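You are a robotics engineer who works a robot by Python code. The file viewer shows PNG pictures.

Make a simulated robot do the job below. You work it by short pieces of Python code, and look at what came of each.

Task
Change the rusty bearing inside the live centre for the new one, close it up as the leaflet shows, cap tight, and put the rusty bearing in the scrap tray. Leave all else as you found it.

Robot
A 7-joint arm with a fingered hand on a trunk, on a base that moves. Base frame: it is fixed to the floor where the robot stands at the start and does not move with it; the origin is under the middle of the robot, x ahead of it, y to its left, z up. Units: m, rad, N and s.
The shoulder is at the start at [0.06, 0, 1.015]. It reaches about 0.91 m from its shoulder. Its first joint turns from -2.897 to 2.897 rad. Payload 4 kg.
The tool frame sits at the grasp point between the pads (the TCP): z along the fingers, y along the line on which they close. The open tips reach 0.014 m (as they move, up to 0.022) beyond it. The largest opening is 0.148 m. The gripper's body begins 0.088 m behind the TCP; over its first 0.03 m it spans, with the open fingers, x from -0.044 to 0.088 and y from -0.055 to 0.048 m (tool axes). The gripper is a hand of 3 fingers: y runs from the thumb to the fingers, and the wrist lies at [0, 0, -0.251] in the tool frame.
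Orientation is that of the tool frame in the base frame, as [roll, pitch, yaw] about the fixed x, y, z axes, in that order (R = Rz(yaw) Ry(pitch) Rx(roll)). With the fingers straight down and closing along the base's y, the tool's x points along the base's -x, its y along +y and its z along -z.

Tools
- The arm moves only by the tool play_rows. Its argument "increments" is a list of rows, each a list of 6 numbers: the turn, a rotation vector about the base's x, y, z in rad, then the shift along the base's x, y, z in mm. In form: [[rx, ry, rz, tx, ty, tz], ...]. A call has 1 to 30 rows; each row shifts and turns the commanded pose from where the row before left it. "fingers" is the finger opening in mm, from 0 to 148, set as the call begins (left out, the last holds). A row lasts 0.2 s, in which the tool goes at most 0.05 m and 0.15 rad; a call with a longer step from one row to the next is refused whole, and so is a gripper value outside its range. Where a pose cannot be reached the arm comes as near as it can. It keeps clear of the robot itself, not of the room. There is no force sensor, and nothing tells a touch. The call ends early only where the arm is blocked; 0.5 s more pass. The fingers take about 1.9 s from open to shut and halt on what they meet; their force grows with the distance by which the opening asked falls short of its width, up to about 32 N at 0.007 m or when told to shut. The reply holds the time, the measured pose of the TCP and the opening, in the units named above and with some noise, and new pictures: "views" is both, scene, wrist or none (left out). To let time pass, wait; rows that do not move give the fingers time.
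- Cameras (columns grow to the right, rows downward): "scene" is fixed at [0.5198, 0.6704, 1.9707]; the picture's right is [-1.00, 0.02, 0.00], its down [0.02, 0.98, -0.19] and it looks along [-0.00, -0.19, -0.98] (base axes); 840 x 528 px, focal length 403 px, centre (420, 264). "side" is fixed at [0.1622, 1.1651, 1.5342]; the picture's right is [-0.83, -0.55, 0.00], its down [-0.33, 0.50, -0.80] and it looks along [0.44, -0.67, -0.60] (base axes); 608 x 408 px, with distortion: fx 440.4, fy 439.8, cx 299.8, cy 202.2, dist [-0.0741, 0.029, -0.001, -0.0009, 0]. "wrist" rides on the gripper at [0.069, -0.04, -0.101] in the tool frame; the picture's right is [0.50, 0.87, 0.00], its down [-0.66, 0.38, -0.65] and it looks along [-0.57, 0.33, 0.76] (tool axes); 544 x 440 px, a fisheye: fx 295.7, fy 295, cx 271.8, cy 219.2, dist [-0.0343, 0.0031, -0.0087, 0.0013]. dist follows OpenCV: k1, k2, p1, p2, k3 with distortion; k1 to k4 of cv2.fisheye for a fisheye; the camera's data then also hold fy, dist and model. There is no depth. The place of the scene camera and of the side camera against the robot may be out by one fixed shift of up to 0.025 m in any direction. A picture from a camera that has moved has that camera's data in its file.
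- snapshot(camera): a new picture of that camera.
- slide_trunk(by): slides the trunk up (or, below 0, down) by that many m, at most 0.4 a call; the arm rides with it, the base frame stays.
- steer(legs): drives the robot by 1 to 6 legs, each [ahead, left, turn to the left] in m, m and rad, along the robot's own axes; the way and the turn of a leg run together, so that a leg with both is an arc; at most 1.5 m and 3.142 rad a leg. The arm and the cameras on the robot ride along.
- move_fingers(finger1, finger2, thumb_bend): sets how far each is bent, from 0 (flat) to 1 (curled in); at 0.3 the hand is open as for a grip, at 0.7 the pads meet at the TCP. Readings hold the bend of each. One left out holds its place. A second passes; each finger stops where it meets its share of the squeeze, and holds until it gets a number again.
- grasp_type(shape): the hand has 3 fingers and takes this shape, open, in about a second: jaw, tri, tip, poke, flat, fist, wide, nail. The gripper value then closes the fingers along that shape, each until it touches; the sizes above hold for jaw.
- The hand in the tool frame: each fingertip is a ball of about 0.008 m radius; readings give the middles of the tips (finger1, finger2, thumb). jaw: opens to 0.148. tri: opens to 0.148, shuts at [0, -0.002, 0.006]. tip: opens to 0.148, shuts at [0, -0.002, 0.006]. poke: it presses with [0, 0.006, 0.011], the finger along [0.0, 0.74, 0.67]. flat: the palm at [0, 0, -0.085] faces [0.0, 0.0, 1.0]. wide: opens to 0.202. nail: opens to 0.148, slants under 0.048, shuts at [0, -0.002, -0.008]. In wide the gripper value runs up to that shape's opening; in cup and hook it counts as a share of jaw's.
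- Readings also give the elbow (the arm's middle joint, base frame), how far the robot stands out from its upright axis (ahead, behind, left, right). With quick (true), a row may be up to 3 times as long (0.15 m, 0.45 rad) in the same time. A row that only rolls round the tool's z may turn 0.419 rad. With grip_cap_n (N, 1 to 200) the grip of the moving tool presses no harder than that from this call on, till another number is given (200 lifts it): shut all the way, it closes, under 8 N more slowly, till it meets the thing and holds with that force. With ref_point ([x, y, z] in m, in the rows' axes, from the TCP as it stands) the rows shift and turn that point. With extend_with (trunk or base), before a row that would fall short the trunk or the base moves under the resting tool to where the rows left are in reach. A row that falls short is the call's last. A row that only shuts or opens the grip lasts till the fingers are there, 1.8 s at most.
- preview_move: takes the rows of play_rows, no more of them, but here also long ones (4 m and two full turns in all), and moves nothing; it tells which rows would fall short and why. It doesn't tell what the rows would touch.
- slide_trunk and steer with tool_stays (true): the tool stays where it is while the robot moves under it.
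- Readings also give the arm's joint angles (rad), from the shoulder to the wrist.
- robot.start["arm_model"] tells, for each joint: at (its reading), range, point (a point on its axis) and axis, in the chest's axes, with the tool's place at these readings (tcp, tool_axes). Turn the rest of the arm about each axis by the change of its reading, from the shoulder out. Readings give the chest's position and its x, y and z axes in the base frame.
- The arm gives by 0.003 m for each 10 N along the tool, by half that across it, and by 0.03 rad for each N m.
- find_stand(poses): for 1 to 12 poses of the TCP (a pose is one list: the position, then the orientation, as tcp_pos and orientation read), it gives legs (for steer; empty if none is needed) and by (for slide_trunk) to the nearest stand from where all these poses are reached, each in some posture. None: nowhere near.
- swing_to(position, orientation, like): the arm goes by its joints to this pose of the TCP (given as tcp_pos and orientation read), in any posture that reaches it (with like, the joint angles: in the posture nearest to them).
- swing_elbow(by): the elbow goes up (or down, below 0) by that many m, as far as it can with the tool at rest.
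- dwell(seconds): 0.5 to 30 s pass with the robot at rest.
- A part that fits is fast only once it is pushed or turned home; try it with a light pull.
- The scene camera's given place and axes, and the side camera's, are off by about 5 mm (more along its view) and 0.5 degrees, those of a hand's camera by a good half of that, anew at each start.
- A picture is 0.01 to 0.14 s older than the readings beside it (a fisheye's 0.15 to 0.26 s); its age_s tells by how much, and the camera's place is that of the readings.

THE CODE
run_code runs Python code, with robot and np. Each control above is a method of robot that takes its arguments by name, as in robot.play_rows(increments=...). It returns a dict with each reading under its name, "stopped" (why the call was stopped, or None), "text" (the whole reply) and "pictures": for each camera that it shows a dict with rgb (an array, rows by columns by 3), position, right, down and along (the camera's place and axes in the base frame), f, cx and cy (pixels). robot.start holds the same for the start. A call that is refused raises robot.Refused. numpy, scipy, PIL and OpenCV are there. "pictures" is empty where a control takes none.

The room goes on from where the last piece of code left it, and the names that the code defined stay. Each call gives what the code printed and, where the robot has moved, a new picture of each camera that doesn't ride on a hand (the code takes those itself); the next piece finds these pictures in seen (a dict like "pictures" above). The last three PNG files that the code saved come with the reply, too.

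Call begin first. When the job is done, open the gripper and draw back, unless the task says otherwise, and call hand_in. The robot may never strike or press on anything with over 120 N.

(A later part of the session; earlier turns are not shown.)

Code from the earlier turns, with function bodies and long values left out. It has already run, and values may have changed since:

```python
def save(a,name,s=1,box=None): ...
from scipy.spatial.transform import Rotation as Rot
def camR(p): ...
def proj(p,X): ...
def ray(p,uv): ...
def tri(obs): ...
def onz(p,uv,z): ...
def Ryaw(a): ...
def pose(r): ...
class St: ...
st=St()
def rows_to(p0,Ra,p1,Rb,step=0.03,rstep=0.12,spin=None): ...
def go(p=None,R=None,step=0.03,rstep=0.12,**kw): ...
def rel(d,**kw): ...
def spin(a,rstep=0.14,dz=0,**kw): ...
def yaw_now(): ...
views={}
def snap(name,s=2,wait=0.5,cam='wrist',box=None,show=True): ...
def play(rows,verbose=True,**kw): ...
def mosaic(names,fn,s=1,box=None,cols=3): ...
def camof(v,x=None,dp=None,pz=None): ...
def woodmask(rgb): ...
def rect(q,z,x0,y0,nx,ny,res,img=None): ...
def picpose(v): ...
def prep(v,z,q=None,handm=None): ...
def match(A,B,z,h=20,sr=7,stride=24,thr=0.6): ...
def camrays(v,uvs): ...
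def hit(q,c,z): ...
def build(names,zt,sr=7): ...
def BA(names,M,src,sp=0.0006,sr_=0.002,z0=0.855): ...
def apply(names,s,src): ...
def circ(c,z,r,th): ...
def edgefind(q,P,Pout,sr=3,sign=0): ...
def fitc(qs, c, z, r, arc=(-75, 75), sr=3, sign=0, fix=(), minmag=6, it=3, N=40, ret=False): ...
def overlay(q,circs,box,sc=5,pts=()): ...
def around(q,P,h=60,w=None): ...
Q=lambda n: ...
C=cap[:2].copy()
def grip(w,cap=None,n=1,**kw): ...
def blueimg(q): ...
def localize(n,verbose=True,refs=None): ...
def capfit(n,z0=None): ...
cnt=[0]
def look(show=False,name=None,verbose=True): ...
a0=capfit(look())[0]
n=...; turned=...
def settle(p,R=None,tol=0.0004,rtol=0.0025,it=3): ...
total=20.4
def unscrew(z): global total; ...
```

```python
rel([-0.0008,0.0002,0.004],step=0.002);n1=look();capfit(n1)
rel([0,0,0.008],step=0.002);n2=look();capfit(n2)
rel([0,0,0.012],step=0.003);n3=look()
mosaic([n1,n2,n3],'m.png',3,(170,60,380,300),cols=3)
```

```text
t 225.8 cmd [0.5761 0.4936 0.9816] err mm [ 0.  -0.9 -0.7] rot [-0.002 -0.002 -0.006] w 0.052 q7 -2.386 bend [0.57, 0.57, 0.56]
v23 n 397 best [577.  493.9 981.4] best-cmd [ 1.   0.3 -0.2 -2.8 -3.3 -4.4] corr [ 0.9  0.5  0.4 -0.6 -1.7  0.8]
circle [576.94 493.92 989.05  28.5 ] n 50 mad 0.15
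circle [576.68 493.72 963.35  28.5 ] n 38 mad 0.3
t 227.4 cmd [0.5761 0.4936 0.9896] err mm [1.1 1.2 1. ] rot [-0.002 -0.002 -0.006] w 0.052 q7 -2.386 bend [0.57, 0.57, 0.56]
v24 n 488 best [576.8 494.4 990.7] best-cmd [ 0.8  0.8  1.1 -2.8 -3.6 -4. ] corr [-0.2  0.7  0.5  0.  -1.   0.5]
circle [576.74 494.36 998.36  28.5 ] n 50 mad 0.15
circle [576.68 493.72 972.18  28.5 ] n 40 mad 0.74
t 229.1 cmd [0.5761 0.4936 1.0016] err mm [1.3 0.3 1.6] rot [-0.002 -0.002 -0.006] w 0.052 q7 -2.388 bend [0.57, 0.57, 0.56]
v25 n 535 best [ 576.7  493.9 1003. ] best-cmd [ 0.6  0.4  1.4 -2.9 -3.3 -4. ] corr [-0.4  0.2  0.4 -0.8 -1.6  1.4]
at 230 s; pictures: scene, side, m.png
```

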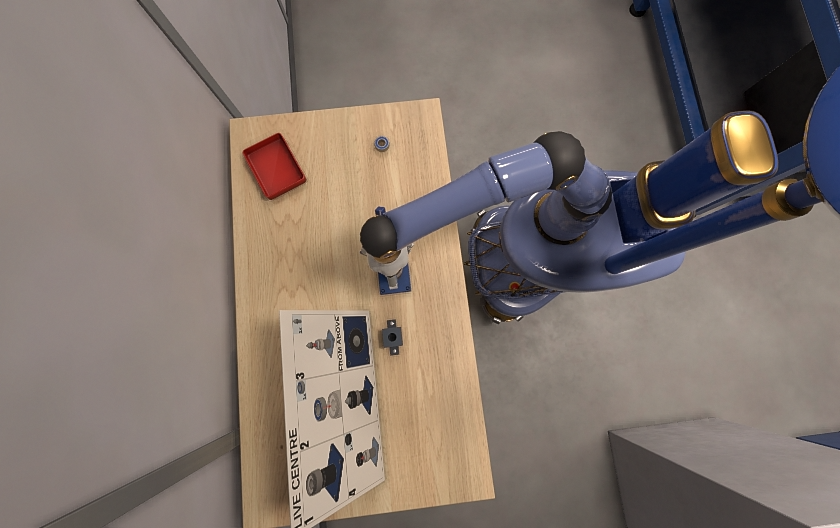

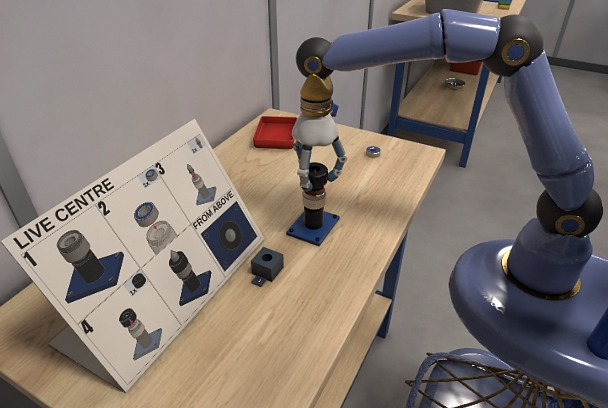

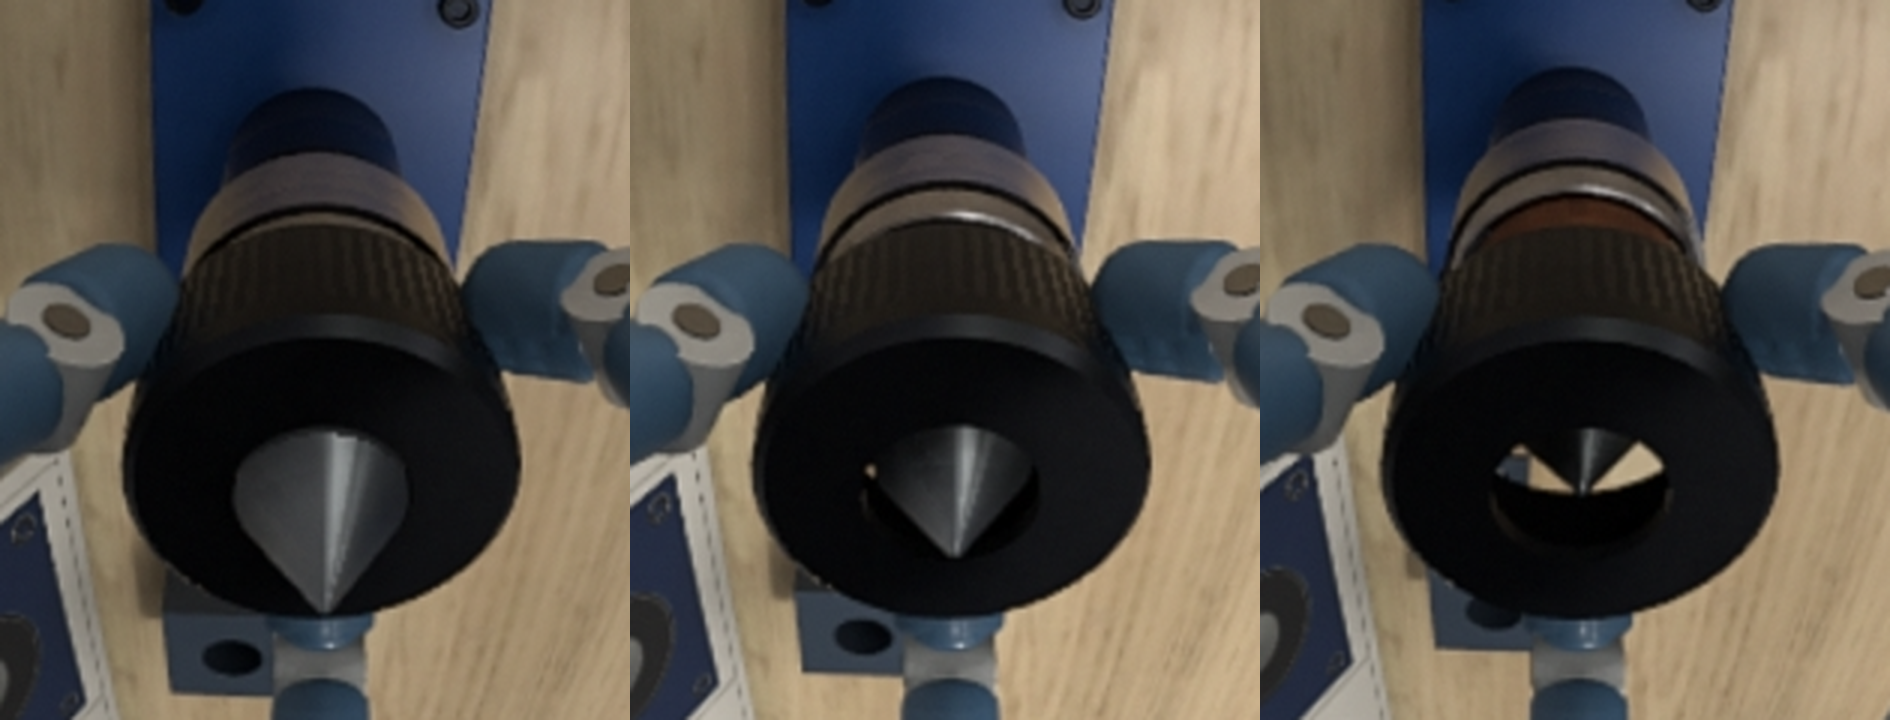

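```python
rel([0,0,0.055],step=0.008)
go([0.54,0.32,1.05],Ryaw(0.0))
go([0.54,0.32,0.885])
n=settle([0.54,0.32,0.882],it=2)
q=Q(n);b=views[n]['best'][0]
a=fitc([q],b,b[2]+0.0077,0.0285,arc=[(35,80),(-80,-35)],sr=3,sign=1,fix='r',N=25)
c=fitc([q],a,a[2]-0.026,0.0285,arc=(135,225),sr=3,sign=1,fix='xyr',minmag=2)
print(b,st.p)
mosaic([n],'m.png',2,cols=1)
```

```text
t 231.4 cmd [0.5761 0.4936 1.0566] err mm [1.1 0.4 1.2] rot [-0.002 -0.002 -0.006] w 0.052 q7 -2.393 bend [0.57, 0.57, 0.56]
t 234.0 cmd [0.54 0.32 1.05] err mm [-0.2 -0.6  1.4] rot [-0.003 -0.003 -0.001] w 0.052 q7 -1.623 bend [0.57, 0.57, 0.56]
t 235.7 cmd [0.54  0.32  0.885] err mm [ 0.1 -0.2  2.6] rot [-0.005  0.002 -0.003] w 0.052 q7 -1.642 bend [0.57, 0.57, 0.56]
v26 n 123 best [539.9 319.8 886.9] best-cmd [-0.1 -0.2  1.9 -3.8  1.7 -3.4] corr [ 0.   0.1 -0.7  0.5  0.1 -0.6]
v27 n 114 best [540.3 320.2 881.7] best-cmd [ 0.3  0.2 -0.3 -3.6  2.3 -3.5] corr [0.8 0.9 0.  0.3 0.  0. ]
circle [540.41 320.34 889.25  28.5 ] n 50 mad 0.17
circle [540.41 320.34 863.08  28.5 ] n 40 mad 0.09
[0.54025989 0.32020922 0.88171285] [0.54025989 0.32020922 0.88171285]
at 237 s; pictures: scene, side, m.png
```

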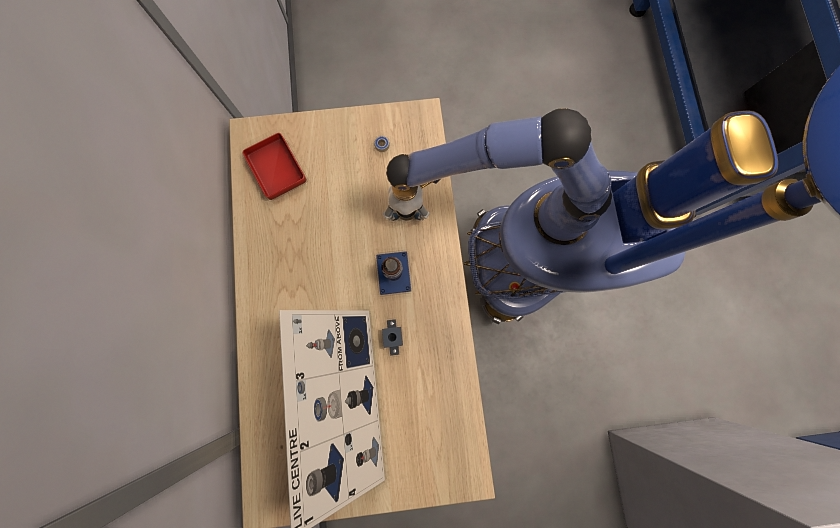

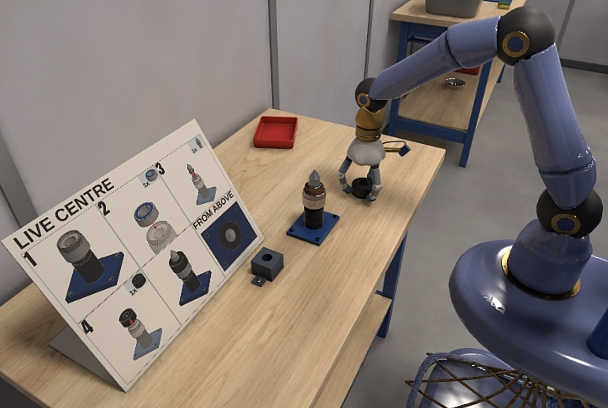

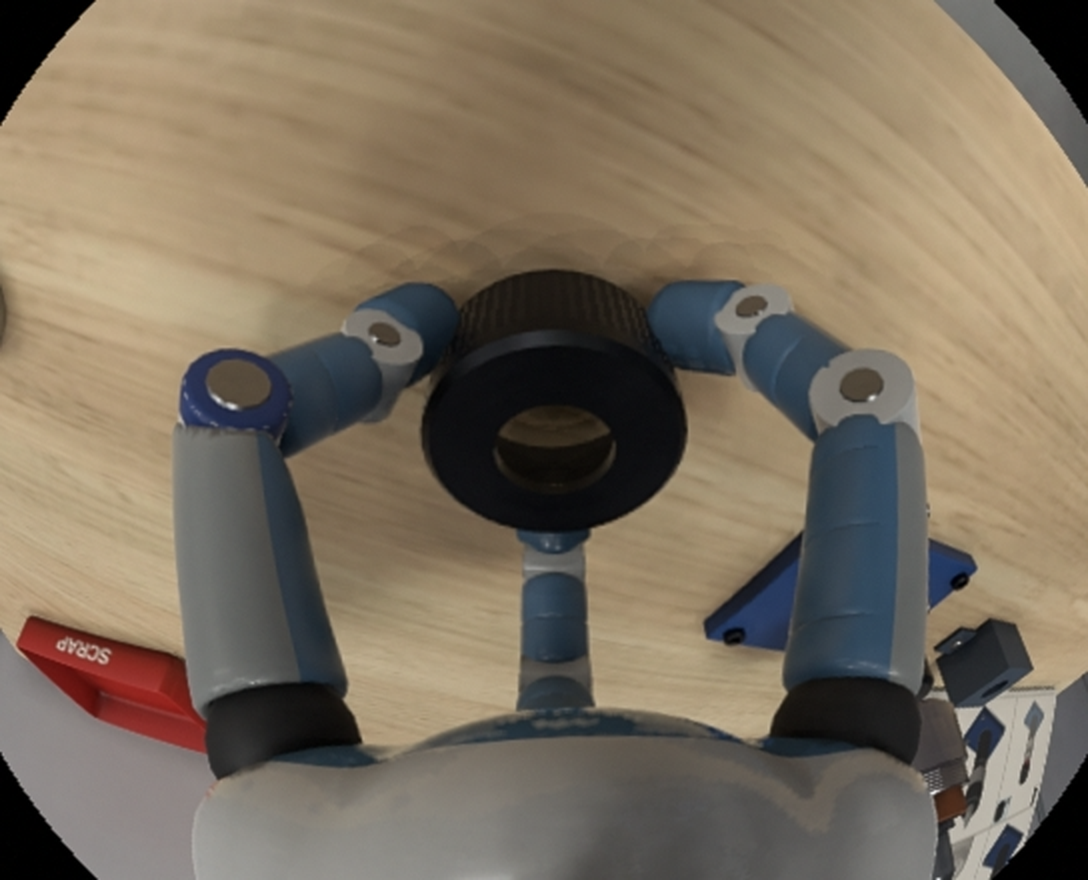

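```python
rel([0,0,-0.008],step=0.002);look()
rel([0,0,-0.0025],step=0.001);look()
grip(85);n=look();CAPV=n
rel([0,0,0.05],step=0.015)
go([0.54,0.32,1.06])
go([C[0],C[1],1.06],fingers=120)
go([C[0],C[1],0.99],step=0.015)
o=[look()]
spin(-1.5,rstep=0.2);o.append(look())
spin(-1.5,rstep=0.2);o.append(look())
mosaic(o,'m.png',4,(200,90,350,290),cols=3)
```

```text
t 238.5 cmd [0.5403 0.3202 0.8737] err mm [0.7 0.5 1.4] rot [ 0.001 -0.002  0.001] w 0.0521 q7 -1.642 bend [0.57, 0.57, 0.56]
v28 n 87 best [541.  320.4 874.5] best-cmd [ 0.7  0.2  0.8  0.6 -2.7  0. ] corr [-0.   0.4 -0.5  0.3  0.1 -0. ]
t 239.7 cmd [0.5403 0.3202 0.8712] err mm [0.3 0.6 3.6] rot [ 0.005 -0.006  0.001] w 0.0521 q7 -1.644 bend [0.57, 0.57, 0.56]
v29 n 88 best [540.6 320.5 874.4] best-cmd [ 0.4  0.3  3.2  4.8 -6.   0.3] corr [ 0.  -0.1 -0.5  0.1 -0.   0.3]
t 241.9 grip 85 -> 0.0862 [0.44, 0.44, 0.49] [[49.5, 28.1, 4.8], [-48.7, 28.1, 4.9], [0.1, -46.1, 6.1]]
v30 n 67 best [541.  320.7 873.3] best-cmd [ 0.7  0.4  2.   4.5 -1.9  0.2] corr [ 0.5  0.9 -0.6  0.2 -0.1  0.1]
t 243.6 cmd [0.5403 0.3202 0.9212] err mm [-1.3  0.4  1. ] rot [ 0.001 -0.002 -0.   ] w 0.0854 q7 -1.634 bend [0.47, 0.47, 0.47]
t 245.1 cmd [0.54 0.32 1.06] err mm [-1.9  0.3  0. ] rot [ 0.001 -0.001 -0.   ] w 0.0853 q7 -1.621 bend [0.47, 0.47, 0.47]
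t 246.7 cmd [0.5767 0.4937 1.06  ] err mm [-0.6  1.  -0.1] rot [-0.004  0.002  0.001] w 0.1189 q7 -1.236 bend [0.38, 0.38, 0.38]
t 248.2 cmd [0.5767 0.4937 0.99  ] err mm [ 0.7 -0.6  0.2] rot [ 0.001 -0.    -0.   ] w 0.1189 q7 -1.234 bend [0.38, 0.38, 0.38]
v31 n 419 best [577.  493.7 990.2] best-cmd [ 0.3 -0.   0.2 -0.  -1.1 -0.4] corr [-0.5 -0.2  0.3 -1.1 -0.2 -0.4]
t 250.7 cmd [0.5767 0.4937 0.99  ] err mm [-0.4  1.1 -1. ] rot [-0.001 -0.    -0.001] w 0.1189 q7 0.164 bend [0.38, 0.38, 0.38]
v32 n 238 best [575.6 494.1 990.2] best-cmd [-1.   0.4  0.2 -2.  -0.1  2.4] corr [-0.1 -0.8  0.2  0.3  0.8 -0. ]
t 253.2 cmd [0.5767 0.4937 0.99  ] err mm [-0.2  0.6 -1.1] rot [-0.005  0.004 -0.002] w 0.1189 q7 1.552 bend [0.38, 0.38, 0.38]
v33 n 393 best [575.7 493.8 989.9] best-cmd [-1.   0.  -0.1 -3.4  3.2  0.4] corr [-0.5 -0.2 -0.3 -0.4 -0.1 -0.4]
at 254 s; pictures: scene, side, m.png
```

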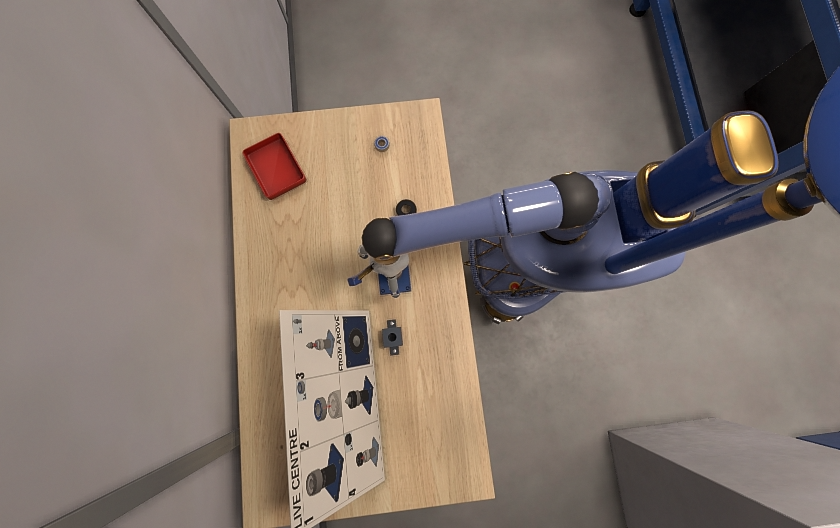

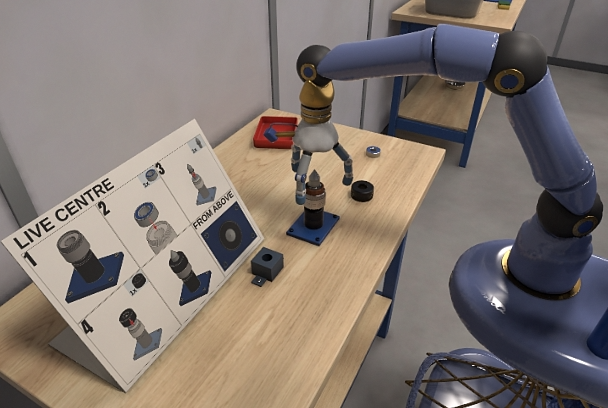

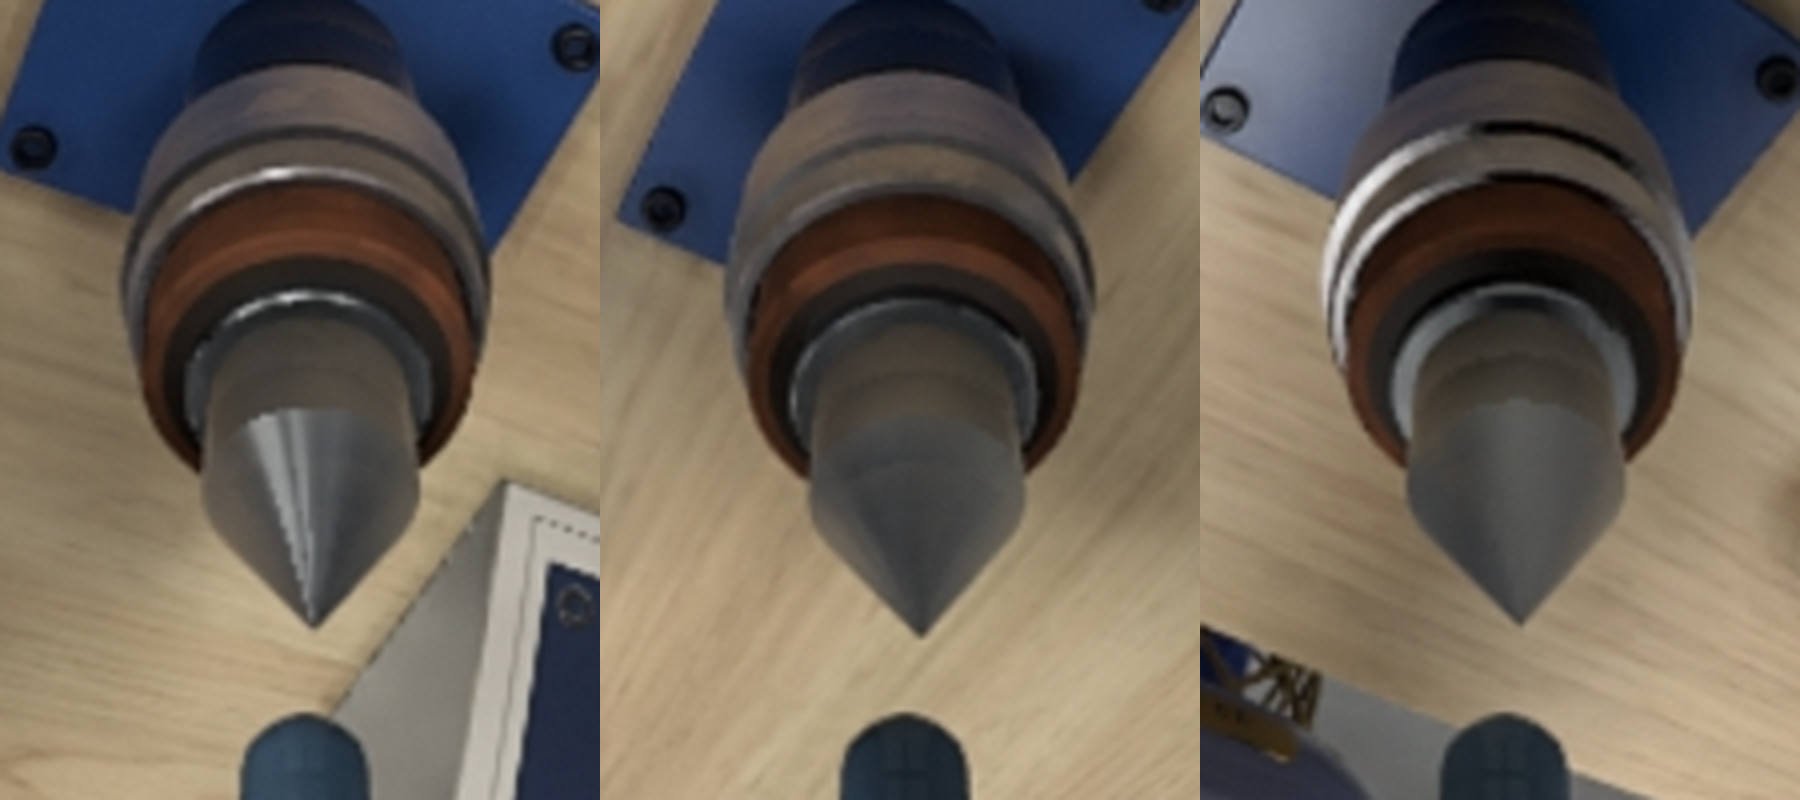

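```python
qs=[Q(n) for n in o]
def redimg(q):
    a=q['rgb'].astype(np.float32);g=np.clip((a[...,0]/(a[...,1]+5)-1)*200,0,255);q=dict(q);q['rgb']=np.stack([g]*3,-1).astype(np.uint8);return q
tip,e=tri([(qs[0],(200+314/4-.5,90+631/4-.5)),(qs[1],(200+321/4-.5,90+640/4-.5)),(qs[2],(200+320/4-.5,90+628/4-.5))]);print(tip,e)
seal=fitc([redimg(q) for q in qs],C,0.969,0.018,arc=(70,290),sr=5,sign=1,it=5)
rim=fitc([redimg(q) for q in qs],C,0.959,0.0215,arc=(110,250),sr=5,sign=-1,it=5,fix='xy')
col=fitc(qs,C,0.972,0.015,arc=(70,290),sr=4,sign=-1,it=5,minmag=3)
sh=fitc([qs[2]],C,0.951,0.026,arc=(110,250),sr=4,sign=0,it=5,fix='xyr')
save(np.hstack([overlay(q,[seal,rim,col,sh,[C[0],C[1],0.992,0.0122]],(210,90,345,260),5,[tip]) for q in qs]),'a.png',0.9)
save(views['v27']['rgb'],'b.png',6,(440,320,520,440))
```

```text
[0.57698075 0.49385358 1.01307534] [array([-0.7,  0.5]), array([-0.3, -0.3]), array([-0.6, -0.2])]
circle [577.12 493.83 970.69  17.78] n 120 mad 0.26
circle [576.68 493.72 958.59  21.23] n 120 mad 0.53
circle [576.98 493.86 973.99  15.12] n 120 mad 0.26
circle [576.68 493.72 954.3   26.  ] n 39 mad 0.66
at 254 s; pictures: a.png, b.png
```

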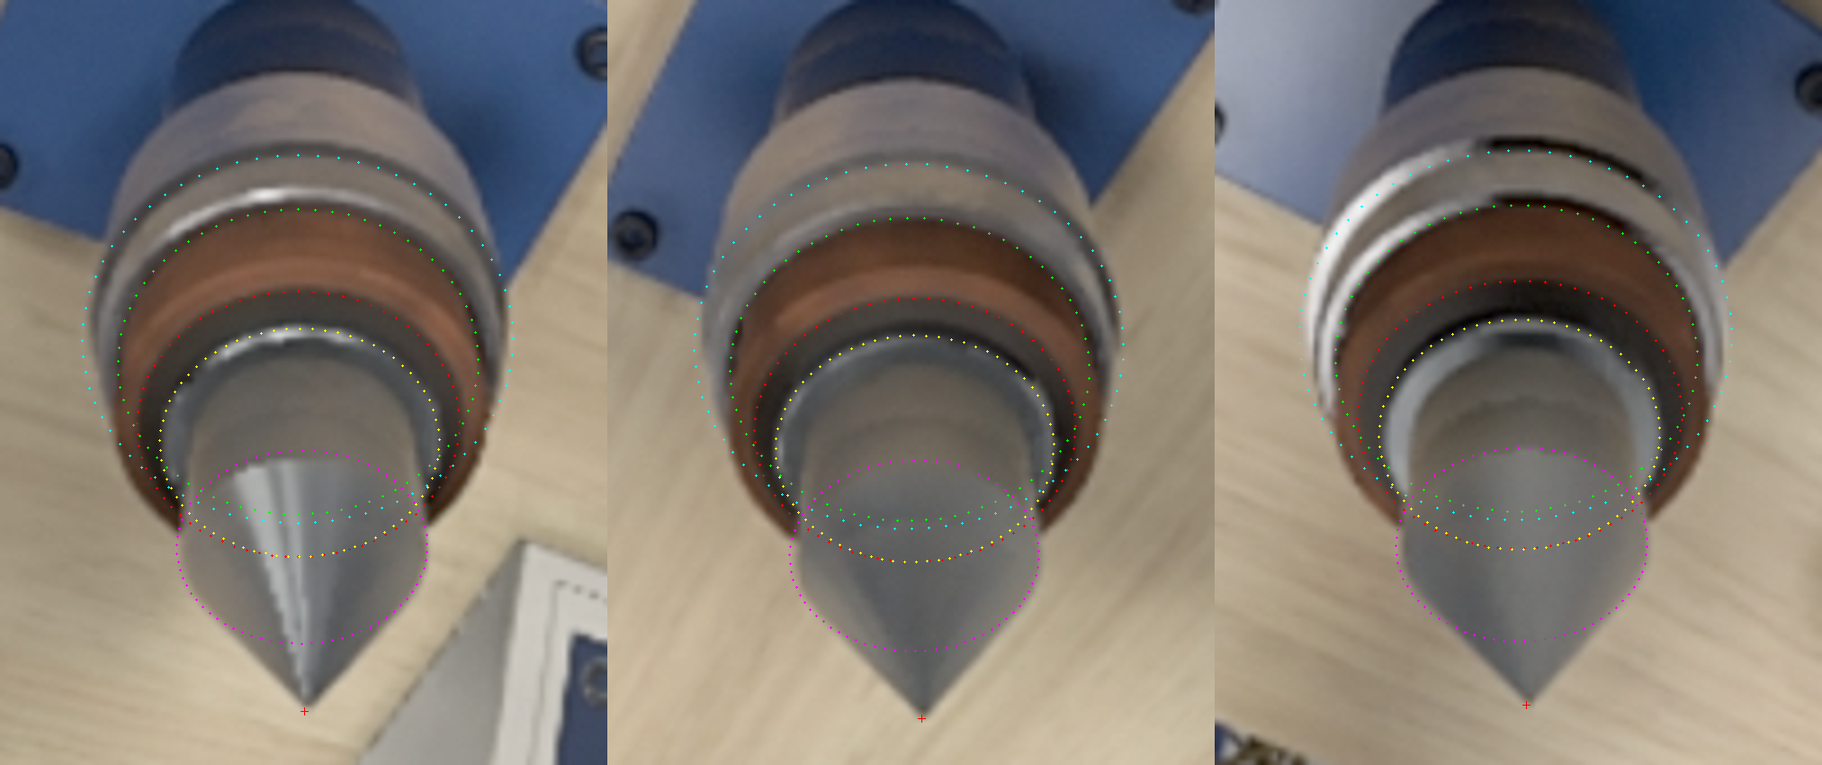

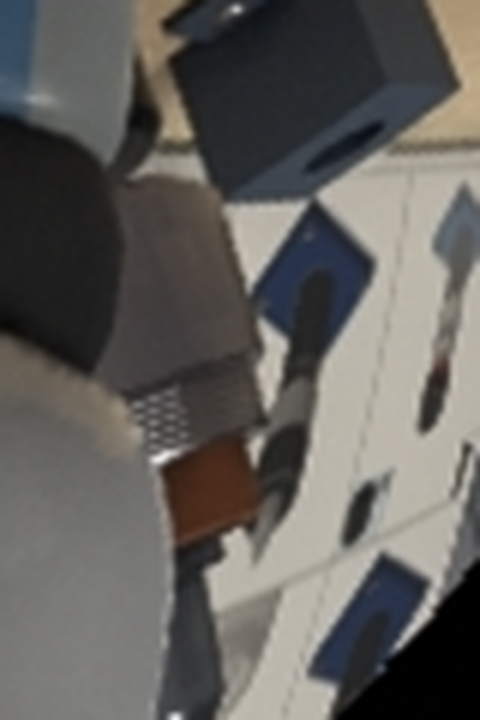

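```python
C=np.array([0.5768,0.4938])
spin(2.6,rstep=0.2)
grip(50)
n=settle([C[0],C[1],0.9885],Ryaw(-0.4),rtol=0.004)
grip(36);grip(0,cap=25);grip(0)
n1=look()
rel([0,0,0.004],step=0.002);n2=look()
mosaic([n,n1,n2],'m.png',4,(200,90,350,290),cols=3)
```

```text
t 256.6 cmd [0.5767 0.4937 0.99  ] err mm [-0.7  0.8 -0.3] rot [ 0.002 -0.005  0.005] w 0.1189 q7 -0.866 bend [0.38, 0.38, 0.38]
t 258.3 grip 50 -> 0.0499 [0.58, 0.58, 0.56] [[26.1, 14.8, 4.6], [-26.0, 15.1, 6.0], [0.5, -33.9, 5.8]]
v34 n 260 best [576.  493.8 989.8] best-cmd [-0.7  0.  -0.2  0.8 -5.4  0.8] corr [-0.2 -0.6  0.1  0.1  0.3 -0.4]
v35 n 233 best [577.2 493.9 989. ] best-cmd [ 0.4  0.1  0.5 -1.4 -1.9 -2.5] corr [-0.5 -0.4  0.4 -0.  -0.6 -0.8]
v36 n 249 best [577.3 494.  988.8] best-cmd [ 0.5  0.2  0.3 -1.7 -1.6  6. ] corr [ 0.4  0.1  0.5  0.5 -1.  -1. ]
t 261.9 grip 36 -> 0.0351 [0.62, 0.62, 0.61] [[19.6, 12.4, 4.6], [-20.1, 10.8, 5.6], [0.2, -22.9, 4.6]]
t 263.0 grip 0 -> 0.0283 [0.62, 0.62, 0.63] [[18.2, 10.7, 5.6], [-18.8, 11.1, 6.6], [0.2, -20.3, 5.6]]
t 263.7 grip 0 -> 0.0271 [0.62, 0.62, 0.63] [[18.2, 10.7, 5.6], [-18.8, 11.1, 6.6], [0.2, -20.3, 5.6]]
v37 n 311 best [576.7 493.8 990. ] best-cmd [-0.7 -0.2  1.2 -0.5 -0.4  1. ] corr [-0.  -0.1 -0.5  0.3 -0.2 -0.5]
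t 265.1 cmd [0.5773 0.494  0.9928] err mm [-1.   2.  -0.9] rot [-0.001  0.001  0.001] w 0.027 q7 -0.871 bend [0.63, 0.62, 0.63]
v38 n 266 best [576.7 494.2 991.1] best-cmd [-0.6  0.2 -1.8 -0.2  1.2 -0.1] corr [ 0.3 -0.7 -0.1  0.3 -0.9 -0.6]
at 266 s; pictures: scene, side, m.png
```

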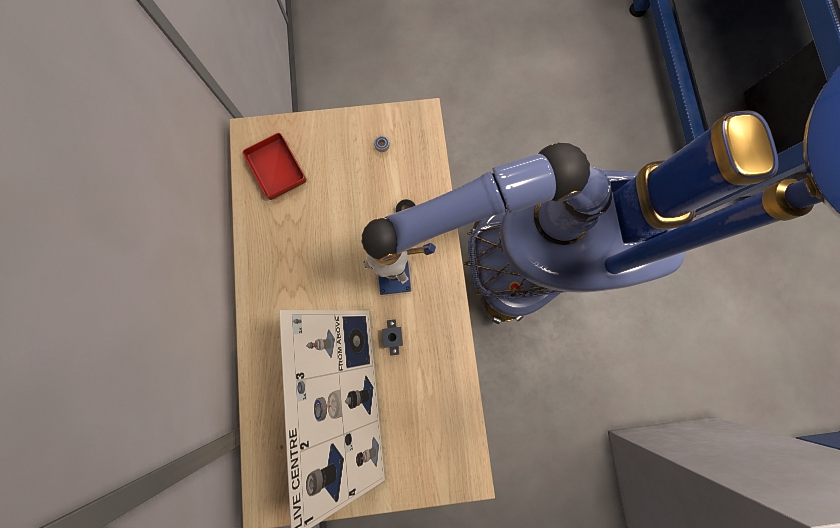

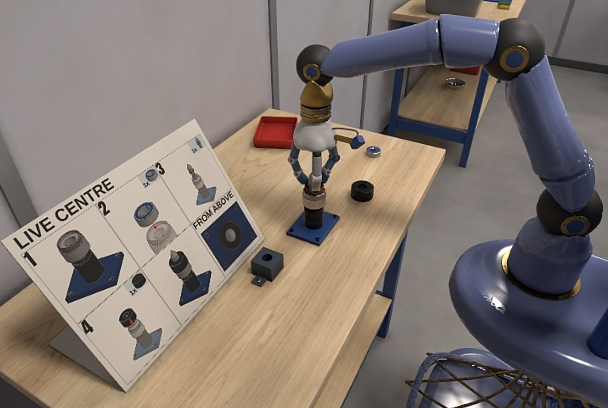

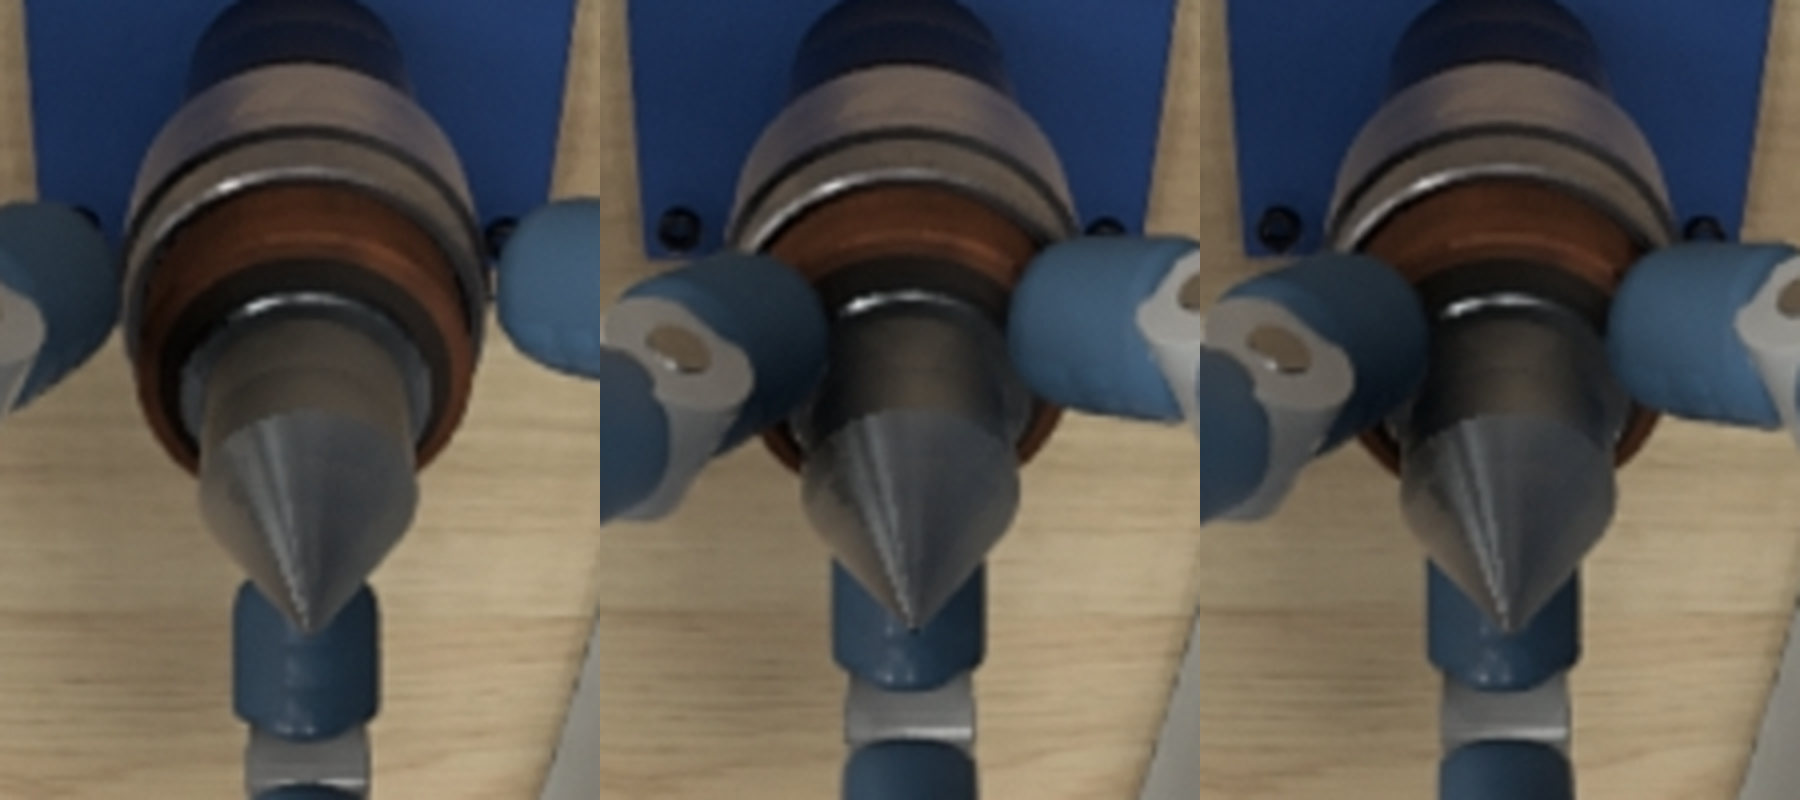

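```python
grip(0,cap=200,n=3)
n1=look()
rel([0,0,0.004],step=0.002);n2=look();print(st.r['fingertips'])
mosaic(['v38',n1,n2],'m.png',4,(200,90,350,290),cols=3)
```

```text
t 266.2 grip 0 -> 0.027 [0.63, 0.62, 0.63] [[17.4, 12.2, 6.2], [-19.7, 11.6, 6.1], [0.0, -19.1, 4.8]]
v39 n 281 best [576.6 494.2 991.2] best-cmd [-0.7  0.2 -1.7 -0.2  1.3  0. ] corr [ 0.4 -0.7 -0.1  0.2 -0.9 -0.6]
t 267.4 cmd [0.5773 0.494  0.9968] err mm [-0.1  0.4 -0.4] rot [-0.001  0.002 -0.001] w 0.027 q7 -0.871 bend [0.63, 0.62, 0.63]
v40 n 320 best [576.9 493.9 995.4] best-cmd [-0.4 -0.1 -1.4  0.2  0.6  0.1] corr [-0.2 -0.2  0.1 -0.4 -0.2 -1.1]
[[0.0174, 0.0122, 0.0062], [-0.0197, 0.0116, 0.0061], [0.0, -0.0191, 0.0048]]
at 268 s; pictures: scene, side, m.png
```

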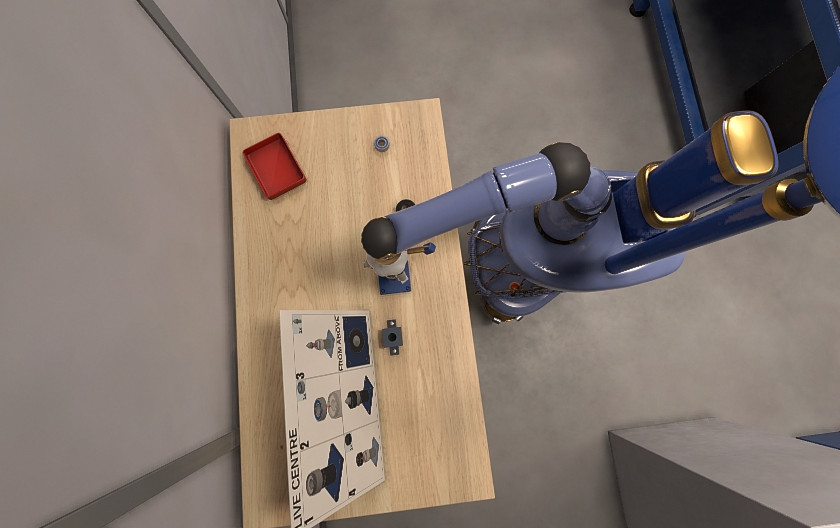

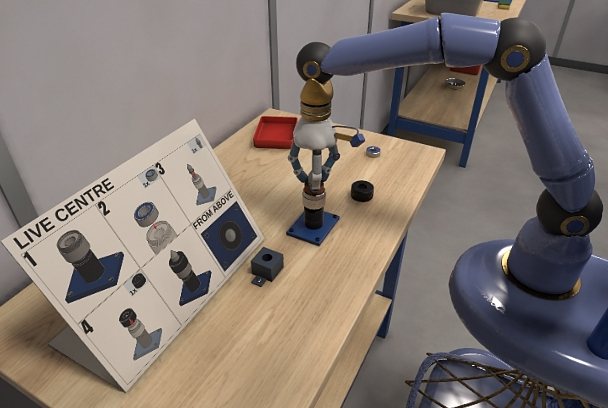

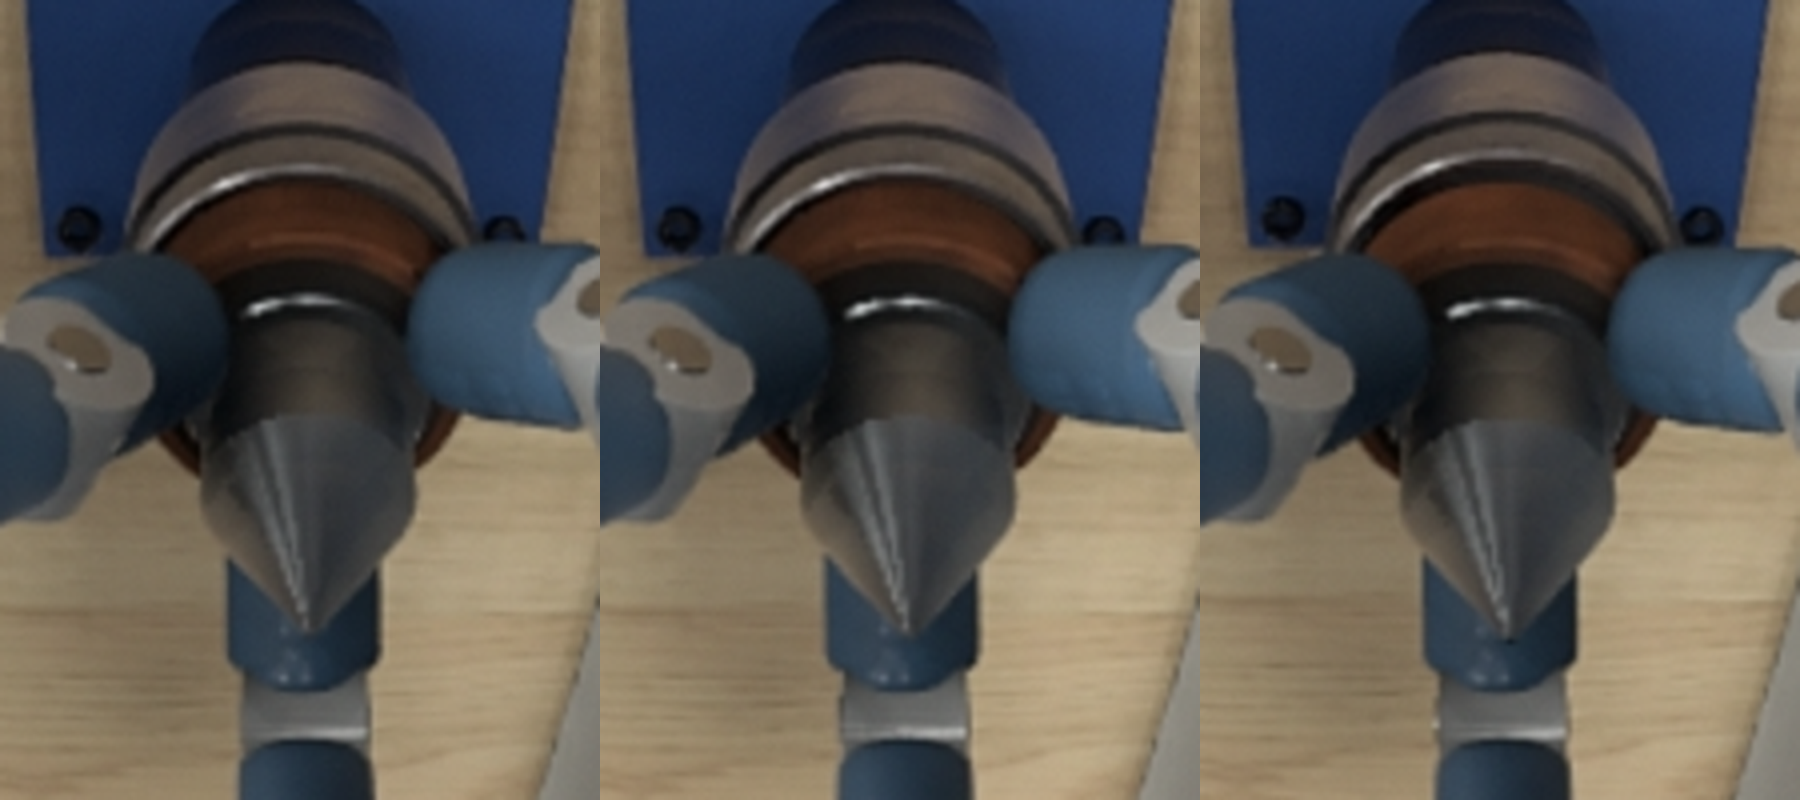

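```python
def sealfit(n,z):
    return fitc([redimg(Q(n))],C,z,0.0178,arc=(140,220),sr=4,sign=1,it=4,fix='xyr')
for n,dz in [('v36',0),('v37',0),('v38',0.001),('v40',0.005)]: sealfit(n,0.9707+dz)
rel([0,0,0.006],step=0.002);n1=look();sealfit(n1,0.982)
robot.dwell(seconds=2);n2=look();sealfit(n2,0.982)
mosaic([n1,n2],'m.png',4,(200,70,350,270),cols=2)
s_=robot.snapshot(camera='side')['pictures']['side'];save(s_['rgb'],'a.png',10,(275,150,355,245))
```

```text
circle [576.8 493.8 970.9  17.8] n 40 mad 0.15
circle [576.8  493.8  970.08  17.8 ] n 38 mad 0.18
circle [576.8  493.8  972.01  17.8 ] n 37 mad 0.22
circle [576.8  493.8  977.53  17.8 ] n 37 mad 0.24
t 268.8 cmd [0.5773 0.494  1.0028] err mm [-0.  -0.6 -0.8] rot [0.    0.    0.002] w 0.0268 q7 -0.871 bend [0.63, 0.62, 0.63]
v41 n 350 best [ 576.8  493.7 1001.7] best-cmd [-0.5 -0.3 -1.1  0.7  0.2  0.2] corr [-0.4  0.3 -0.1  0.8  0.  -1.6]
circle [576.8  493.8  984.04  17.8 ] n 37 mad 0.41
v42 n 325 best [ 576.9  493.6 1001.7] best-cmd [-0.4 -0.4 -1.1  1.   0.8  0.2] corr [-0.3  0.2 -0.1  0.6 -0.5 -1.6]
circle [576.8  493.8  984.19  17.8 ] n 37 mad 0.49
at 272 s; pictures: scene, side, m.png, a.png
```

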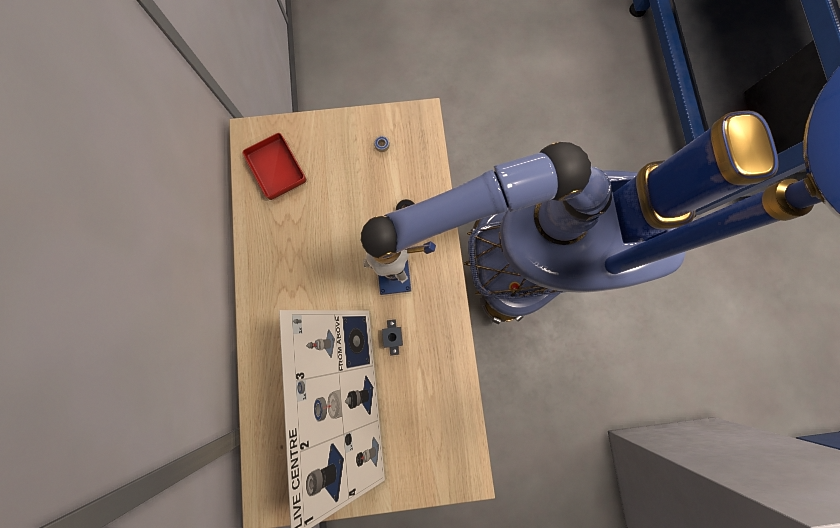

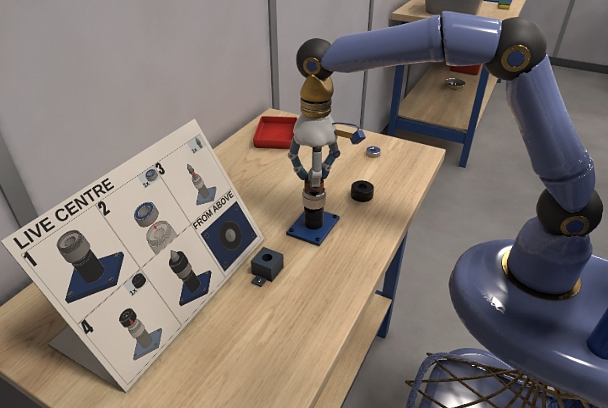

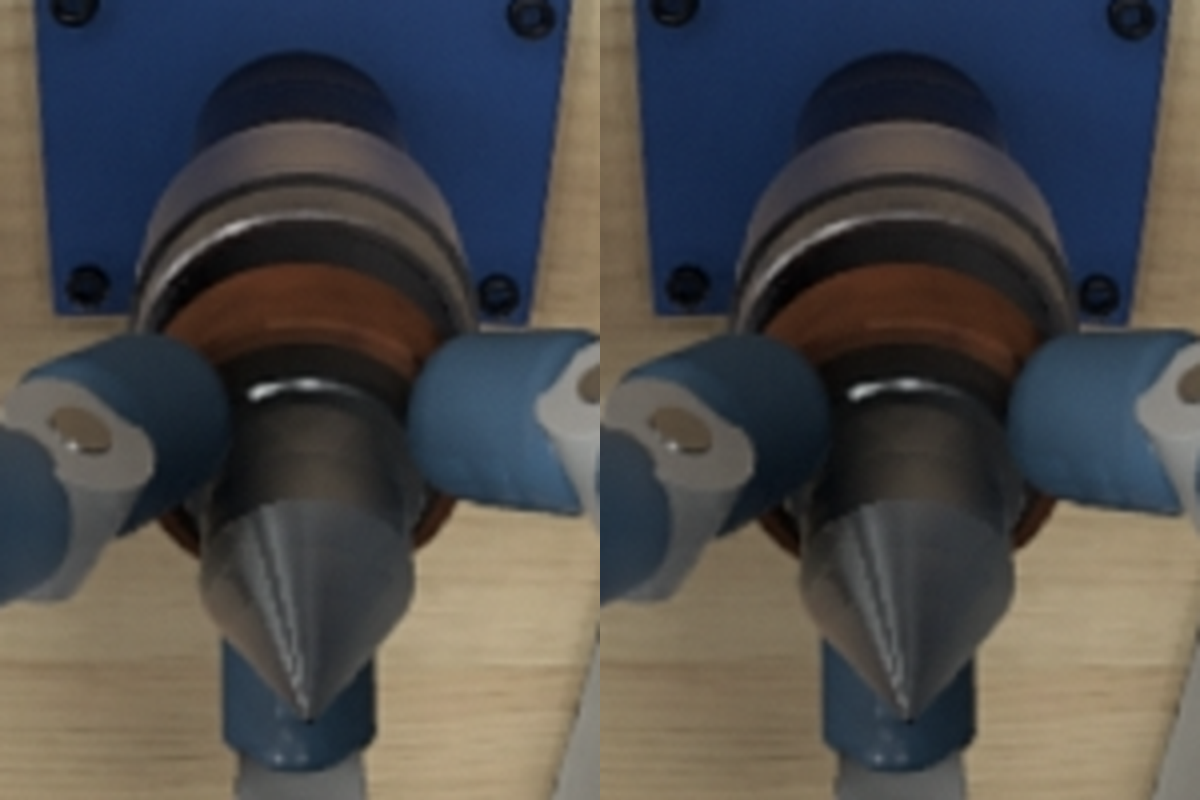

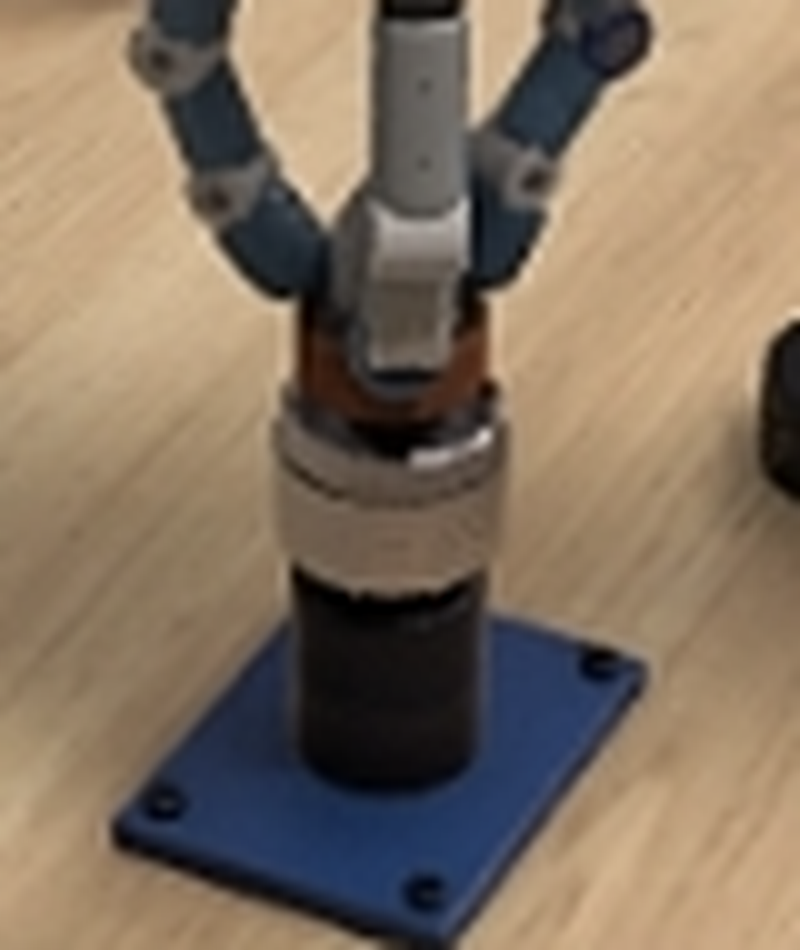

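```python
def zstep(dz,n=1,step=0.001):
    out=[]
    for i in range(n):
        rel([0,0,dz],step=step,verbose=False);v=look(verbose=False);b=views[v]['best'][0]
        print(v,'cmd z %.1f'%(st.p[2]*1000),'best',np.round(b*1000,1),'dz %.1f'%((b[2]-st.p[2])*1000),'w',st.r['width']);out.append(v)
    return out
rel([0,0,-0.004],step=0.002)
vs=zstep(-0.0015,9)
mosaic([vs[2],vs[5],vs[8]],'m.png',4,(200,70,350,270),cols=3)
```

```text
t 272.6 cmd [0.5773 0.494  0.9988] err mm [-0.5 -0.1 -1.5] rot [0.001 0.002 0.002] w 0.0268 q7 -0.869 bend [0.63, 0.62, 0.63]
v43 cmd z 997.3 best [577.  494.  996.4] dz -1.0 w 0.0268
v44 cmd z 995.8 best [577.  494.  995.1] dz -0.7 w 0.0268
v45 cmd z 994.3 best [576.9 494.3 994.4] dz 0.1 w 0.0268
v46 cmd z 992.8 best [576.4 494.2 992.2] dz -0.6 w 0.0268
v47 cmd z 991.3 best [576.3 494.3 991.2] dz -0.2 w 0.0268
v48 cmd z 989.8 best [576.2 494.2 990.5] dz 0.6 w 0.0268
v49 cmd z 988.3 best [576.3 494.2 990.4] dz 2.1 w 0.0269
v50 cmd z 986.8 best [576.2 494.2 990.2] dz 3.4 w 0.0269
v51 cmd z 985.3 best [576.3 494.2 990.2] dz 4.8 w 0.0269
at 282 s; pictures: scene, side, m.png
```

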